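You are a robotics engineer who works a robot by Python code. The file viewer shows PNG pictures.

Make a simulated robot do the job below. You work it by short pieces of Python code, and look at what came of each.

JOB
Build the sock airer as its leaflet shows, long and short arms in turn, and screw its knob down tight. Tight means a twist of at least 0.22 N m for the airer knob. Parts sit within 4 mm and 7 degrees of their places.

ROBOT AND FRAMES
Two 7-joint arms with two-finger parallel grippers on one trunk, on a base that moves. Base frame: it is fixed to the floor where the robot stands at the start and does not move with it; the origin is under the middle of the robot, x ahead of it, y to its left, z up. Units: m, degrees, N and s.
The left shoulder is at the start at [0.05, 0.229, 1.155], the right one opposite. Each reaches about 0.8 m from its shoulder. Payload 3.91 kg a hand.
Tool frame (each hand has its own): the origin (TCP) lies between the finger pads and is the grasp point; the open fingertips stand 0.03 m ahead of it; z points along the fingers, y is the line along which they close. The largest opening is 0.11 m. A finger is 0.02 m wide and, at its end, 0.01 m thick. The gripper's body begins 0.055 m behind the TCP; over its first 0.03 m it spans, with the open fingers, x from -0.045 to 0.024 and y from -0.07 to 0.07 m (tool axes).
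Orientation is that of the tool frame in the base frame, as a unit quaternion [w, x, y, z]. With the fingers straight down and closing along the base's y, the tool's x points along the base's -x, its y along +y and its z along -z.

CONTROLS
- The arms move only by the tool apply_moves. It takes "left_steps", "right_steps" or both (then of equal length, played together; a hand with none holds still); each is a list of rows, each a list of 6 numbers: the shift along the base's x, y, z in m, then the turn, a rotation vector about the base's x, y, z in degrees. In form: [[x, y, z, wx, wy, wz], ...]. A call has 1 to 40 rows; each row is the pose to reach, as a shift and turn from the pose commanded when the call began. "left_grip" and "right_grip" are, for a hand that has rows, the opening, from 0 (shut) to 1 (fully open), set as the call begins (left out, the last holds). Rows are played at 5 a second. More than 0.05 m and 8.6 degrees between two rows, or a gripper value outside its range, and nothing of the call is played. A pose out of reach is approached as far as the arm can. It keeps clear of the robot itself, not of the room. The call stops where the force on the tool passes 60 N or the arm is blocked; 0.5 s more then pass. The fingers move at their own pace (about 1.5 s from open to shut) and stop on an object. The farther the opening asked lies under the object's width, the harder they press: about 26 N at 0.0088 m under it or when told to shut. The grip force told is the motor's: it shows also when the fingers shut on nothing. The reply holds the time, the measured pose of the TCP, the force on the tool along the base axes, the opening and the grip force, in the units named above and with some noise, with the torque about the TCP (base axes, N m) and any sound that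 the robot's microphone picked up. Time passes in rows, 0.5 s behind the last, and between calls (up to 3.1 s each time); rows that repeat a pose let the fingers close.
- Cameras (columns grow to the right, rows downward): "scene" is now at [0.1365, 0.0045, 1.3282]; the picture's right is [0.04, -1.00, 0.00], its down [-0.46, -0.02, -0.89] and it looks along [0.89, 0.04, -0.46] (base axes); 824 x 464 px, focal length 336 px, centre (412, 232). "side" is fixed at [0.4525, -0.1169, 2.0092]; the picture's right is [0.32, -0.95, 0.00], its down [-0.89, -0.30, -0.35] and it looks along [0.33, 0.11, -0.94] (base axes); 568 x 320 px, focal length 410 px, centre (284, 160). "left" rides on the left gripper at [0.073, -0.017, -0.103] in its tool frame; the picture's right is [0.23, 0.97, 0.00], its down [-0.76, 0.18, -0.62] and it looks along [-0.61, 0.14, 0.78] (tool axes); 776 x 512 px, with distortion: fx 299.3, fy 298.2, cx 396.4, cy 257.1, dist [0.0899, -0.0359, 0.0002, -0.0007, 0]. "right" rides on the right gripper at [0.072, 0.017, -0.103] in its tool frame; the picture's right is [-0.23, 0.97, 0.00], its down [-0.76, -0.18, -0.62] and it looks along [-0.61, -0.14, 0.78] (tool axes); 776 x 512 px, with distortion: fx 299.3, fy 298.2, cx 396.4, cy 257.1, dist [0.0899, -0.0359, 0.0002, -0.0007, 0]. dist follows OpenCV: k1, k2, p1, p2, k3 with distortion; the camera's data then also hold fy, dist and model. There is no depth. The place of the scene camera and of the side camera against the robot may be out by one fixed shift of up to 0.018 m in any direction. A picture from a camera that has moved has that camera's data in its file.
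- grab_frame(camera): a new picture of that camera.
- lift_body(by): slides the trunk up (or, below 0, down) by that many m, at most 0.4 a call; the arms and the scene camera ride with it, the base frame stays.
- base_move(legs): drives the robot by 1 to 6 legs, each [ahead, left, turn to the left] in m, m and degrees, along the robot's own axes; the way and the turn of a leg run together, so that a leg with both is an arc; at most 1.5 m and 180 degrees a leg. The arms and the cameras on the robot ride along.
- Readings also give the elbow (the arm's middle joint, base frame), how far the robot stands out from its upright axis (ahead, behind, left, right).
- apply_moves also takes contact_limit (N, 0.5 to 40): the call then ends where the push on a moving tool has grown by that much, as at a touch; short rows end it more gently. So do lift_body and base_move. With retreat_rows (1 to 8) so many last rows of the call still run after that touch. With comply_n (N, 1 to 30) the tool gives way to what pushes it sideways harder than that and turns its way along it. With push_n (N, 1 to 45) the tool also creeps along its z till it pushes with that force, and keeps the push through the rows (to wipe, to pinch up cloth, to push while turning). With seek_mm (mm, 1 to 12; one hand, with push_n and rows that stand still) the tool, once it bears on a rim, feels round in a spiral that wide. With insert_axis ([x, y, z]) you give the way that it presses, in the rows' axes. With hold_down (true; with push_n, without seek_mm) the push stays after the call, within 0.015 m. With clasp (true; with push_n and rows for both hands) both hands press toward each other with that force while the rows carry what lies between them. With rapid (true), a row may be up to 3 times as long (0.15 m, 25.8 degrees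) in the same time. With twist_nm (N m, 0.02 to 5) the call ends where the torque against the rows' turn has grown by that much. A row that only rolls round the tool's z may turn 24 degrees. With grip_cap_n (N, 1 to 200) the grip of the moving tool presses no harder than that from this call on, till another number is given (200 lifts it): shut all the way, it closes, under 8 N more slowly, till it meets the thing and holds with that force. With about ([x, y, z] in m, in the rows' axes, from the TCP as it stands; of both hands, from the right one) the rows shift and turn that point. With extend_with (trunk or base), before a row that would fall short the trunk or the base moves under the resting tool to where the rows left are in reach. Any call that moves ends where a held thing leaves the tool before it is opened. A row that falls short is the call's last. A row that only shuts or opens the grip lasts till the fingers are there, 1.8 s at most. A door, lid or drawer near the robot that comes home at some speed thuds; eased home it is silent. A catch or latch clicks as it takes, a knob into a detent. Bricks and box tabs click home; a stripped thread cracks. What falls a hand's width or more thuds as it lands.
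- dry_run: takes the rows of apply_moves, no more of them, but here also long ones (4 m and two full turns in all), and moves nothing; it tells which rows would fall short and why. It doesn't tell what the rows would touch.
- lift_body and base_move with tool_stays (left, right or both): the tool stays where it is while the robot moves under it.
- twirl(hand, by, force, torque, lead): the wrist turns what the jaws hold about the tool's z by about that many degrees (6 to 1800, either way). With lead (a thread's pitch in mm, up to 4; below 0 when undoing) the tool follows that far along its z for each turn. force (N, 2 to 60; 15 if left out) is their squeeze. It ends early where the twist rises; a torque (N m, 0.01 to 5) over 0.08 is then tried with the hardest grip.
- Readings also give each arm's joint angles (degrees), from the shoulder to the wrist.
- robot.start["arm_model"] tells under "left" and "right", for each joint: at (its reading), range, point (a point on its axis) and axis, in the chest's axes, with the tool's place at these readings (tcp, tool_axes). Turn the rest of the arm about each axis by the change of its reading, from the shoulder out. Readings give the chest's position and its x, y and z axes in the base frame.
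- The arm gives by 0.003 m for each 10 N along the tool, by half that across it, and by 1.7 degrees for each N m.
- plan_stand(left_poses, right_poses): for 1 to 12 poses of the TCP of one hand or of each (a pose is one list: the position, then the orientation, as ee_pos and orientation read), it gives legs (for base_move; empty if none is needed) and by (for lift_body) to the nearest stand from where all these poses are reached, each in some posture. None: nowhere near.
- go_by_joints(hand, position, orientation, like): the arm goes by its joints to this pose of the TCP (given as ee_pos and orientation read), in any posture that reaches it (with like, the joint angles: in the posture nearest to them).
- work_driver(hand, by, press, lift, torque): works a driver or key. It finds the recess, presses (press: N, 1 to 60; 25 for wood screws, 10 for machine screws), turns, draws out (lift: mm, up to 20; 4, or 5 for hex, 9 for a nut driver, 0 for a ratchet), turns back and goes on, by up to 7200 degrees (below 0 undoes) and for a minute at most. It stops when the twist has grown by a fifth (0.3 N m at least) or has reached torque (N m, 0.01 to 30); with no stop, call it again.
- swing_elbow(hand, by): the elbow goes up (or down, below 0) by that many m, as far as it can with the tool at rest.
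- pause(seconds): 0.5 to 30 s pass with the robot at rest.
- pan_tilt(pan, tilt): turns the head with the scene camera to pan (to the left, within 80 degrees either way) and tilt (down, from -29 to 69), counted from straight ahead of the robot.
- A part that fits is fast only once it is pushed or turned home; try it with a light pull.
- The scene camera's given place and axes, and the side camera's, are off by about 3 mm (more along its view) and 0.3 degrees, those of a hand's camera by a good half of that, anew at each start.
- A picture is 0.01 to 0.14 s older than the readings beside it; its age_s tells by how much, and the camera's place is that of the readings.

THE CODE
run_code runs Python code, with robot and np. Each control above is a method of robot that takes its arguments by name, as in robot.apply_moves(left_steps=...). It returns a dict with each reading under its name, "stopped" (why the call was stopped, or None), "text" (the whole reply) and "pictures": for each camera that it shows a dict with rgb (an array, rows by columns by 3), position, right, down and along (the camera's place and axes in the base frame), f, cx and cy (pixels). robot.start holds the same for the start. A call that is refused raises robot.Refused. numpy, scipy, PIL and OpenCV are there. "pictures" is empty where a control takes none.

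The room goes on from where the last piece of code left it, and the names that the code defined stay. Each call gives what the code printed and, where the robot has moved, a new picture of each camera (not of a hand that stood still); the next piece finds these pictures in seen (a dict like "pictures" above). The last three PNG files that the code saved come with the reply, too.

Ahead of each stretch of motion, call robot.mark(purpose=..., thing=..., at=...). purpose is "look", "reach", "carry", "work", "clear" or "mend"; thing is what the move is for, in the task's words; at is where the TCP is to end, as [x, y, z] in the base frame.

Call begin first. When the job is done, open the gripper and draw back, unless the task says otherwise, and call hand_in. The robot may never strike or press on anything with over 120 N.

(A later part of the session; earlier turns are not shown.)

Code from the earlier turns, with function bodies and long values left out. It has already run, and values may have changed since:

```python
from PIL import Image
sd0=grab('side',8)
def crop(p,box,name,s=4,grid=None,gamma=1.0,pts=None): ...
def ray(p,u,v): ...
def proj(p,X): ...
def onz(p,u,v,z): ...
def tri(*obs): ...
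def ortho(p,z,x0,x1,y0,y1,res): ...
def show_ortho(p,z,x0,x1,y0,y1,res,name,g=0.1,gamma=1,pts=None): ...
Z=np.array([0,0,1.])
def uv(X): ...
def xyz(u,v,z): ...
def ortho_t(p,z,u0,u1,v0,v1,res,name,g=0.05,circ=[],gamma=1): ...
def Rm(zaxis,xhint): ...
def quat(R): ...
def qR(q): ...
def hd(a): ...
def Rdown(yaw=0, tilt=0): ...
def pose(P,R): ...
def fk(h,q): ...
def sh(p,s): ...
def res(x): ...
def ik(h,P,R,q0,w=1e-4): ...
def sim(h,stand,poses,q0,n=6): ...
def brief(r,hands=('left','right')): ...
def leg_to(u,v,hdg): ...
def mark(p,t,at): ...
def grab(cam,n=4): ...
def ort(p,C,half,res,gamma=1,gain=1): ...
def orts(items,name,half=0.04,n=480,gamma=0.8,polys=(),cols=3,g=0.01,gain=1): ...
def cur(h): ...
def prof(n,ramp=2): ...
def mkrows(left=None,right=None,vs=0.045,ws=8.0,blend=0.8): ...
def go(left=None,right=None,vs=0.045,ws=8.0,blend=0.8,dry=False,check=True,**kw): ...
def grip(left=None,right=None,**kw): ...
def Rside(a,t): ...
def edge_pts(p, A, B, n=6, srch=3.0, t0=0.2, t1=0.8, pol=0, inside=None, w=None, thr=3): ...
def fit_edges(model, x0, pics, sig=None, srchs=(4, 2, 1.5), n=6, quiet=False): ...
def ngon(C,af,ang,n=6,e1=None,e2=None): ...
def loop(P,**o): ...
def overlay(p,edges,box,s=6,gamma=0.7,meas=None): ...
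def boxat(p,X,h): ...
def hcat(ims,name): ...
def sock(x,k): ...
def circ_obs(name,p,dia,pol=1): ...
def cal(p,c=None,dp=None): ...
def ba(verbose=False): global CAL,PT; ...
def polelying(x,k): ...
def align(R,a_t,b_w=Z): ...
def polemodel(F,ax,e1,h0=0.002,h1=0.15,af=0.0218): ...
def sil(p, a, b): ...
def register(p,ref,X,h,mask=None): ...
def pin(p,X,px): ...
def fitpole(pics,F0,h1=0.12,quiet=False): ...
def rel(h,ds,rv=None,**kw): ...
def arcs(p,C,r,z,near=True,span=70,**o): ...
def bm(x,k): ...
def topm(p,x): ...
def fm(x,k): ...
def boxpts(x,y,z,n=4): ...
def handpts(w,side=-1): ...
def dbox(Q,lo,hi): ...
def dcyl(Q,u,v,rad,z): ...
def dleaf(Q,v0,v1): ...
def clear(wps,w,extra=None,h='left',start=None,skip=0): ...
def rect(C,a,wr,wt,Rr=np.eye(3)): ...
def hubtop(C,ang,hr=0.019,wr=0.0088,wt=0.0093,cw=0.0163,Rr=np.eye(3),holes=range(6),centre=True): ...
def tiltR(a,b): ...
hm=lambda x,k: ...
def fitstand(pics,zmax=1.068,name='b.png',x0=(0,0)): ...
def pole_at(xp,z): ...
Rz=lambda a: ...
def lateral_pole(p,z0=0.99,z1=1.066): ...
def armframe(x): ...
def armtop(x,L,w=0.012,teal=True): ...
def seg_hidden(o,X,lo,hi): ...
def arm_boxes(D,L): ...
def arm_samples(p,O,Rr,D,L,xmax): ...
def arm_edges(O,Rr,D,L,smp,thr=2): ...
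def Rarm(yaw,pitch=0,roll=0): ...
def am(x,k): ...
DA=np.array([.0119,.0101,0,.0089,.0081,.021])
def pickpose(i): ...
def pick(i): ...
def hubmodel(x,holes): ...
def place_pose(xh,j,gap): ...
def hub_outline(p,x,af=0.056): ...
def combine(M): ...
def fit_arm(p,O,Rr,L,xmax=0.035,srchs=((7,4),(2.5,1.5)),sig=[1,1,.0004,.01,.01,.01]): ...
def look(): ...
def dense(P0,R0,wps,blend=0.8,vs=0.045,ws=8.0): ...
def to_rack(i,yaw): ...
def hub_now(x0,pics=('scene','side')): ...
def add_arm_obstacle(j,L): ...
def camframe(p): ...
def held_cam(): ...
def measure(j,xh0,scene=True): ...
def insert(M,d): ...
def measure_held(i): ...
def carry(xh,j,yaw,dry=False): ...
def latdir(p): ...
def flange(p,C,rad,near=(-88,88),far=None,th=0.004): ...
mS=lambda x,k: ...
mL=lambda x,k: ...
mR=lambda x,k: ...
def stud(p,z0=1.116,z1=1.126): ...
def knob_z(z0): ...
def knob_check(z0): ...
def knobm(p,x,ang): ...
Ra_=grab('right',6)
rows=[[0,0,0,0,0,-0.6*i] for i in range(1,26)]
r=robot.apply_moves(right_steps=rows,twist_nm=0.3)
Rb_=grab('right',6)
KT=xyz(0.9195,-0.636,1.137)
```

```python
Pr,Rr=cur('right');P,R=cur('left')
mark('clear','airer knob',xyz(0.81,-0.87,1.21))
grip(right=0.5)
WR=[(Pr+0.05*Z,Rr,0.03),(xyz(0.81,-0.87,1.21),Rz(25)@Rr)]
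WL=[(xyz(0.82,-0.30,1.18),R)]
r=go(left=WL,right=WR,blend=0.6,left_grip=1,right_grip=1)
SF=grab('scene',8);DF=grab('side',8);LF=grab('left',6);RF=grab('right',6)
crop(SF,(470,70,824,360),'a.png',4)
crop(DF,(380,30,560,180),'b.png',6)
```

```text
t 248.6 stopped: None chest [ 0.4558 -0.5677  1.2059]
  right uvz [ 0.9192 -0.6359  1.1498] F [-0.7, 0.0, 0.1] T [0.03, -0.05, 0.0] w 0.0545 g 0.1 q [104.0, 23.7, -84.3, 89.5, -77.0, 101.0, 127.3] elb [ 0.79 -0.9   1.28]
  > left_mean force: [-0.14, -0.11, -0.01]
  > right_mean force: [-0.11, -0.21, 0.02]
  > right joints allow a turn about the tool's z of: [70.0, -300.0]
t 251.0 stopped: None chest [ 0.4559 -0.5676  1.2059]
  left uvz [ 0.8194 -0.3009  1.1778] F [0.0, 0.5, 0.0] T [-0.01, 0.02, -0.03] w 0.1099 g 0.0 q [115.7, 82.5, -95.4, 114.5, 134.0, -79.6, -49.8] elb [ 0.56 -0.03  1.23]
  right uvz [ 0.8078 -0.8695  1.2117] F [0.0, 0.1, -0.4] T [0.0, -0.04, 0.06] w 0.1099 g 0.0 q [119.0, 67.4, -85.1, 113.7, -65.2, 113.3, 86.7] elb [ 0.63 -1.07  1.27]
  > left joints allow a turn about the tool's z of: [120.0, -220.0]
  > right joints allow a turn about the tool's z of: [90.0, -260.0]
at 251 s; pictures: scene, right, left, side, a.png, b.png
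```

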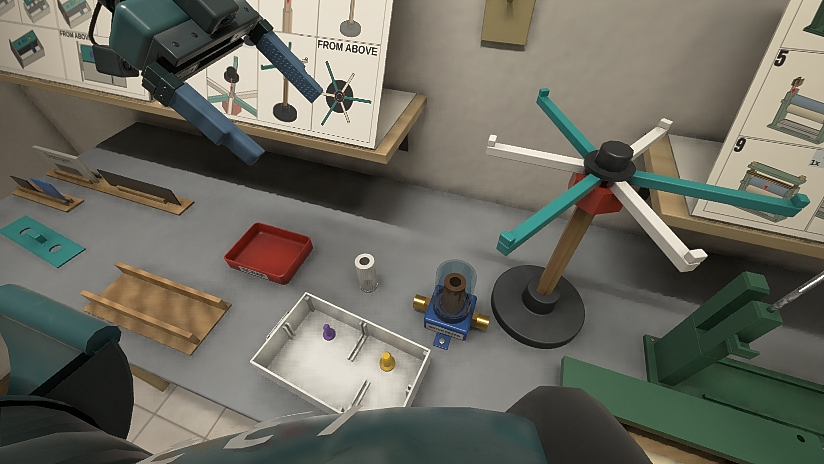

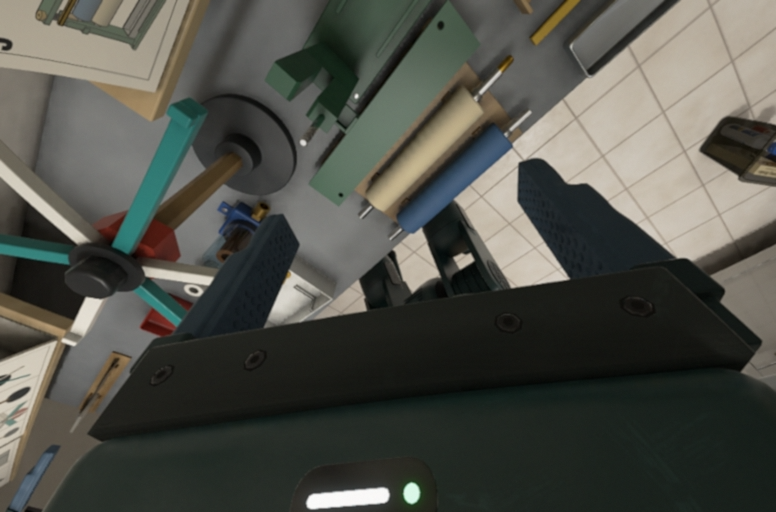

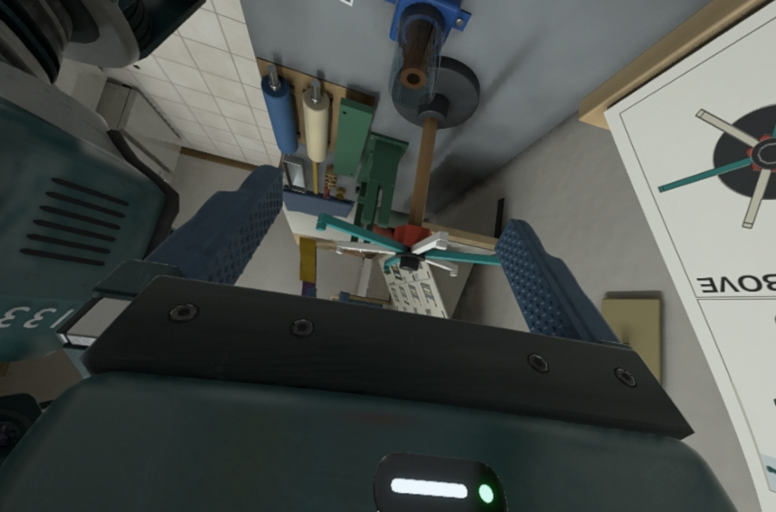

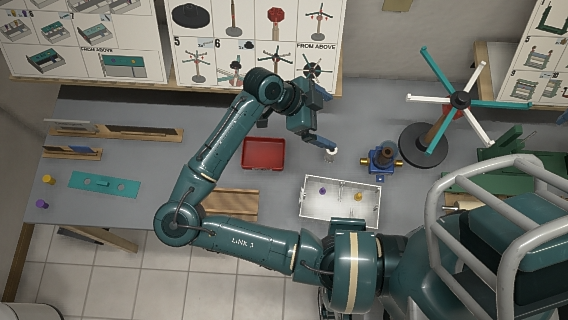

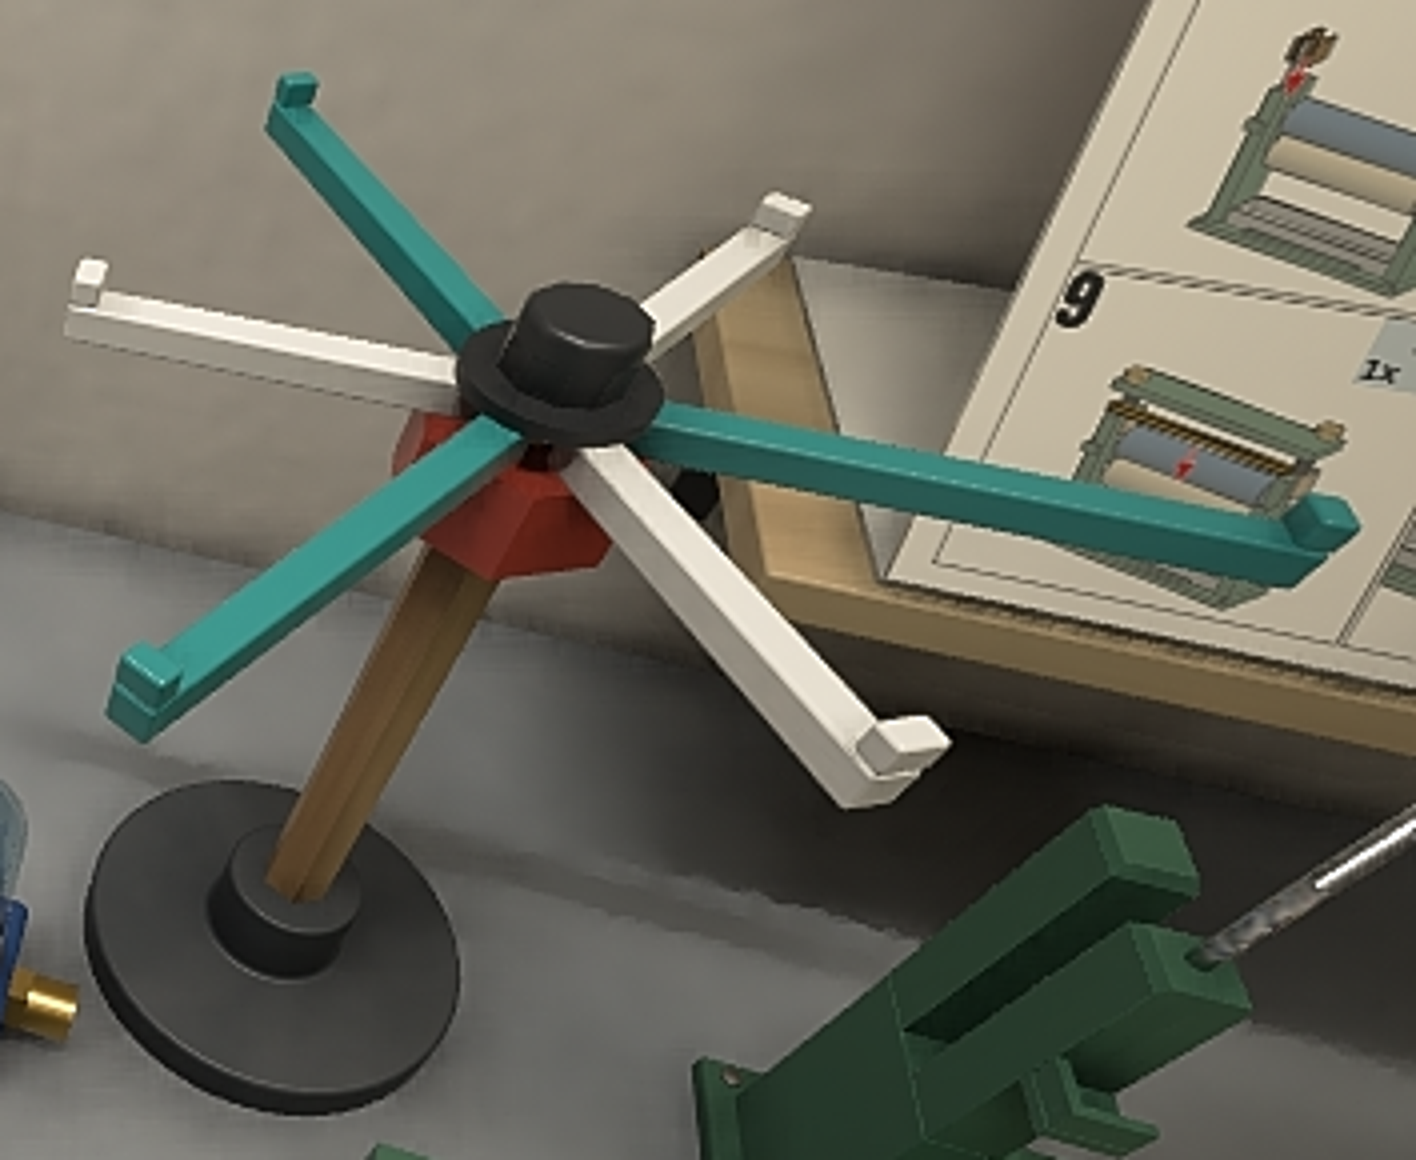

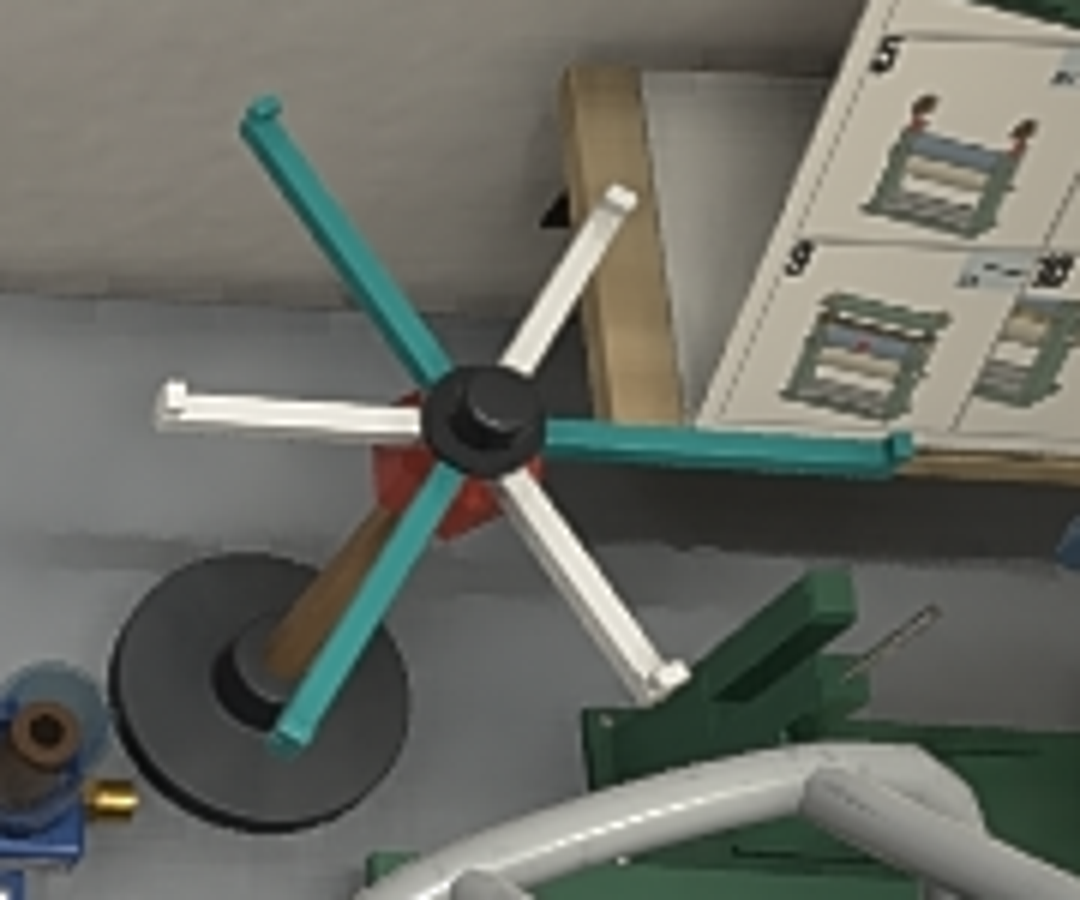

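```python
print('pole',fitstand([SF,DF],zmax=1.03,name=None))
cq=[cal(SF),cal(DF)]
xh=fit_edges(lambda x,k:hub_outline(cq[k],x),[0.921,-0.636,1.1035,0,0,0],cq,sig=[1,1,1,5,.1,.1],srchs=(3,1.5,1));print('hub',xh)
for j in range(6):
    L=.155 if j%2==0 else .115;a=30+60*j;O0=xyz(xh[0],xh[1],1.1137)+0.0145*hd(a)
    f=lambda x:(O0+x[0]*hd(a+90)+x[1]*Z,Rarm(a+x[2],x[3]))
    sm=[[s for s in arm_samples(c,*f([0]*4),DA,L,L-.02) if s[0]==0 and s[1][0]*L>.025] for c in cq]
    x=fit_edges(lambda x,k:arm_edges(*f(x),DA,L,sm[k]),[0,0,0,0],cq,srchs=(4,2,1.2),quiet=True)
    print('arm',j,'side %.1f mm, height %.1f mm, yaw %.1f, droop %.1f'%(x[0]*1e3,x[1]*1e3,x[2],x[3]))
hcat([Image.fromarray(p['rgb'][60:260]).resize((852,300)) for p in (sd0,DF)],'a.png')
```

```text
n 103 rms px 0.33 med 0.10
pole [ 0.0025 -0.0011 -0.0011  0.0008  0.0209]
n 46 rms px 0.26 med 0.11
hub [ 0.9221 -0.6371  1.1019  0.1646 -0.0059 -0.0093]
arm 0 side -17.8 mm, height -16.1 mm, yaw 9.6, droop -9.0
arm 1 side -5.8 mm, height -3.4 mm, yaw -0.7, droop 0.1
arm 2 side -0.3 mm, height 0.5 mm, yaw -0.8, droop -0.1
arm 3 side -1.5 mm, height 0.7 mm, yaw -1.4, droop -0.6
arm 4 side -2.4 mm, height 0.6 mm, yaw -0.8, droop -0.2
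arm 5 side -1.2 mm, height 3.1 mm, yaw -0.8, droop 1.8
at 251 s; pictures: a.png
```

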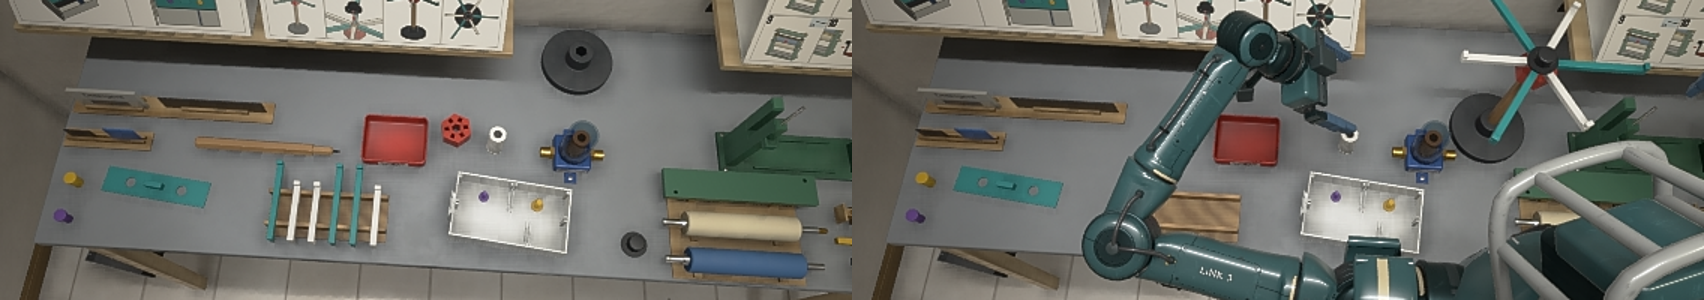

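```python
ts=[(297,82),(92,270),(150,662),(920,738),(1328,513),(787,205)];td=[(265,103),(176,392),(290,738),(675,672),(903,444),(620,196)]
C0=xyz(0.9218,-0.637,0)
for j,(a,b) in enumerate(zip(ts,td)):
    X,e=tri((cq[0],470+a[0]/4-.5,70+a[1]/4-.5),(cq[1],380+b[0]/6-.5,30+b[1]/6-.5));d=uv(X-C0)
    print(j,'tip z %.4f r %.4f angle %.1f'%(X[2],np.hypot(*d[:2]),np.degrees(np.arctan2(d[1],d[0]))),e)
E=[]
for j in range(6):
    L=.155 if j%2==0 else .115;a=29.1+60*j;E+=loop(rect(C0+1.1137*Z+(0.0145+L/2)*hd(a),a,L,.012))
hcat([overlay(cq[0],E,(470,70,824,300),3),overlay(cal(LF),E,(300,190,520,300),3)],'a.png')
```

```text
0 tip z 1.1212 r 0.1669 angle 29.4 [0.0, 0.0]
1 tip z 1.1232 r 0.1262 angle 89.3 [0.0002, 0.0002]
2 tip z 1.1256 r 0.1711 angle 149.1 [0.0021, 0.0021]
3 tip z 1.1212 r 0.1262 angle -149.8 [0.0003, 0.0003]
4 tip z 1.1227 r 0.1651 angle -91.1 [0.0002, 0.0002]
5 tip z 1.1227 r 0.1250 angle -30.9 [0.0005, 0.0005]
at 251 s; pictures: a.png
```

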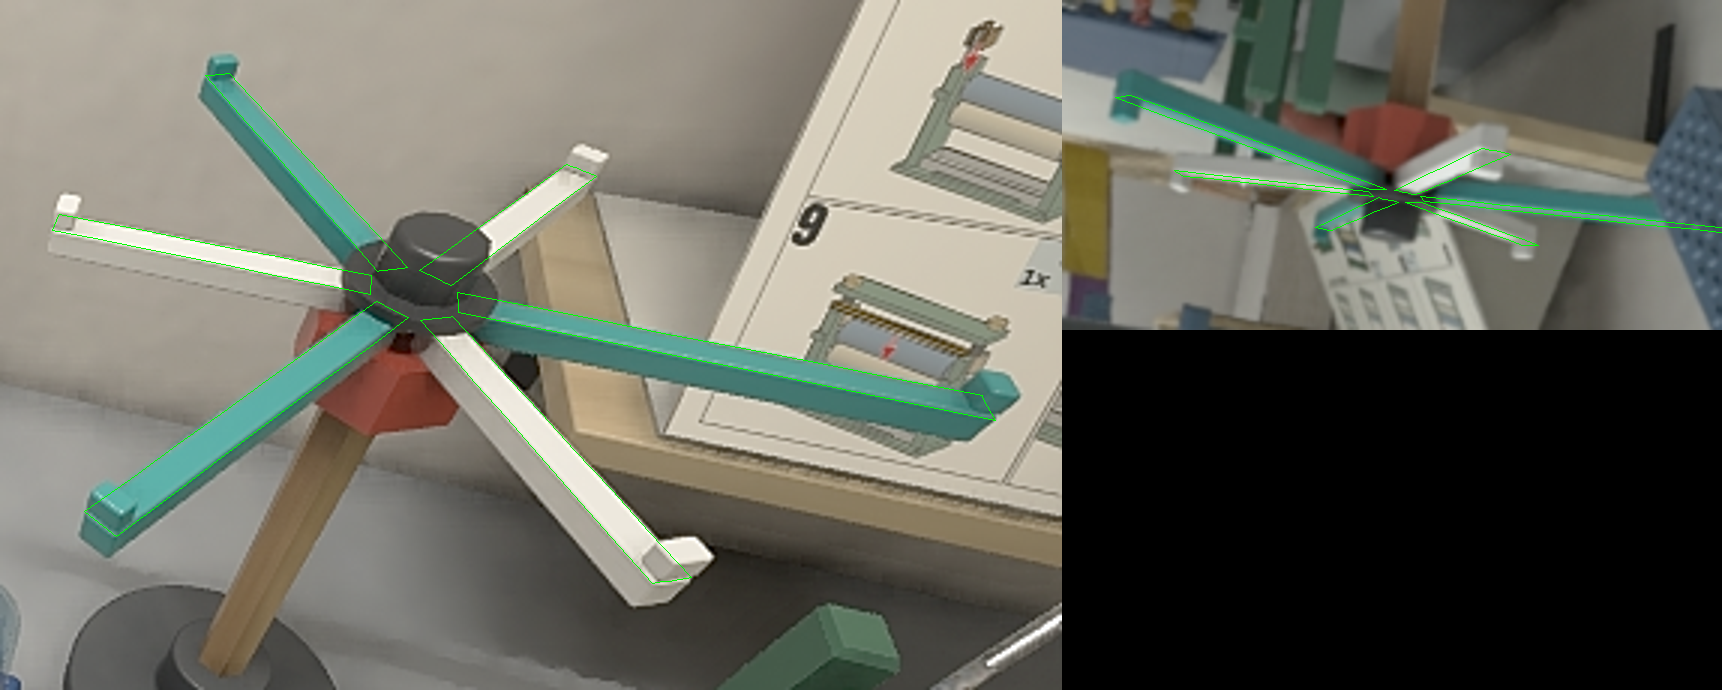

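Request:
hand_in()

```text
Handed in.
```

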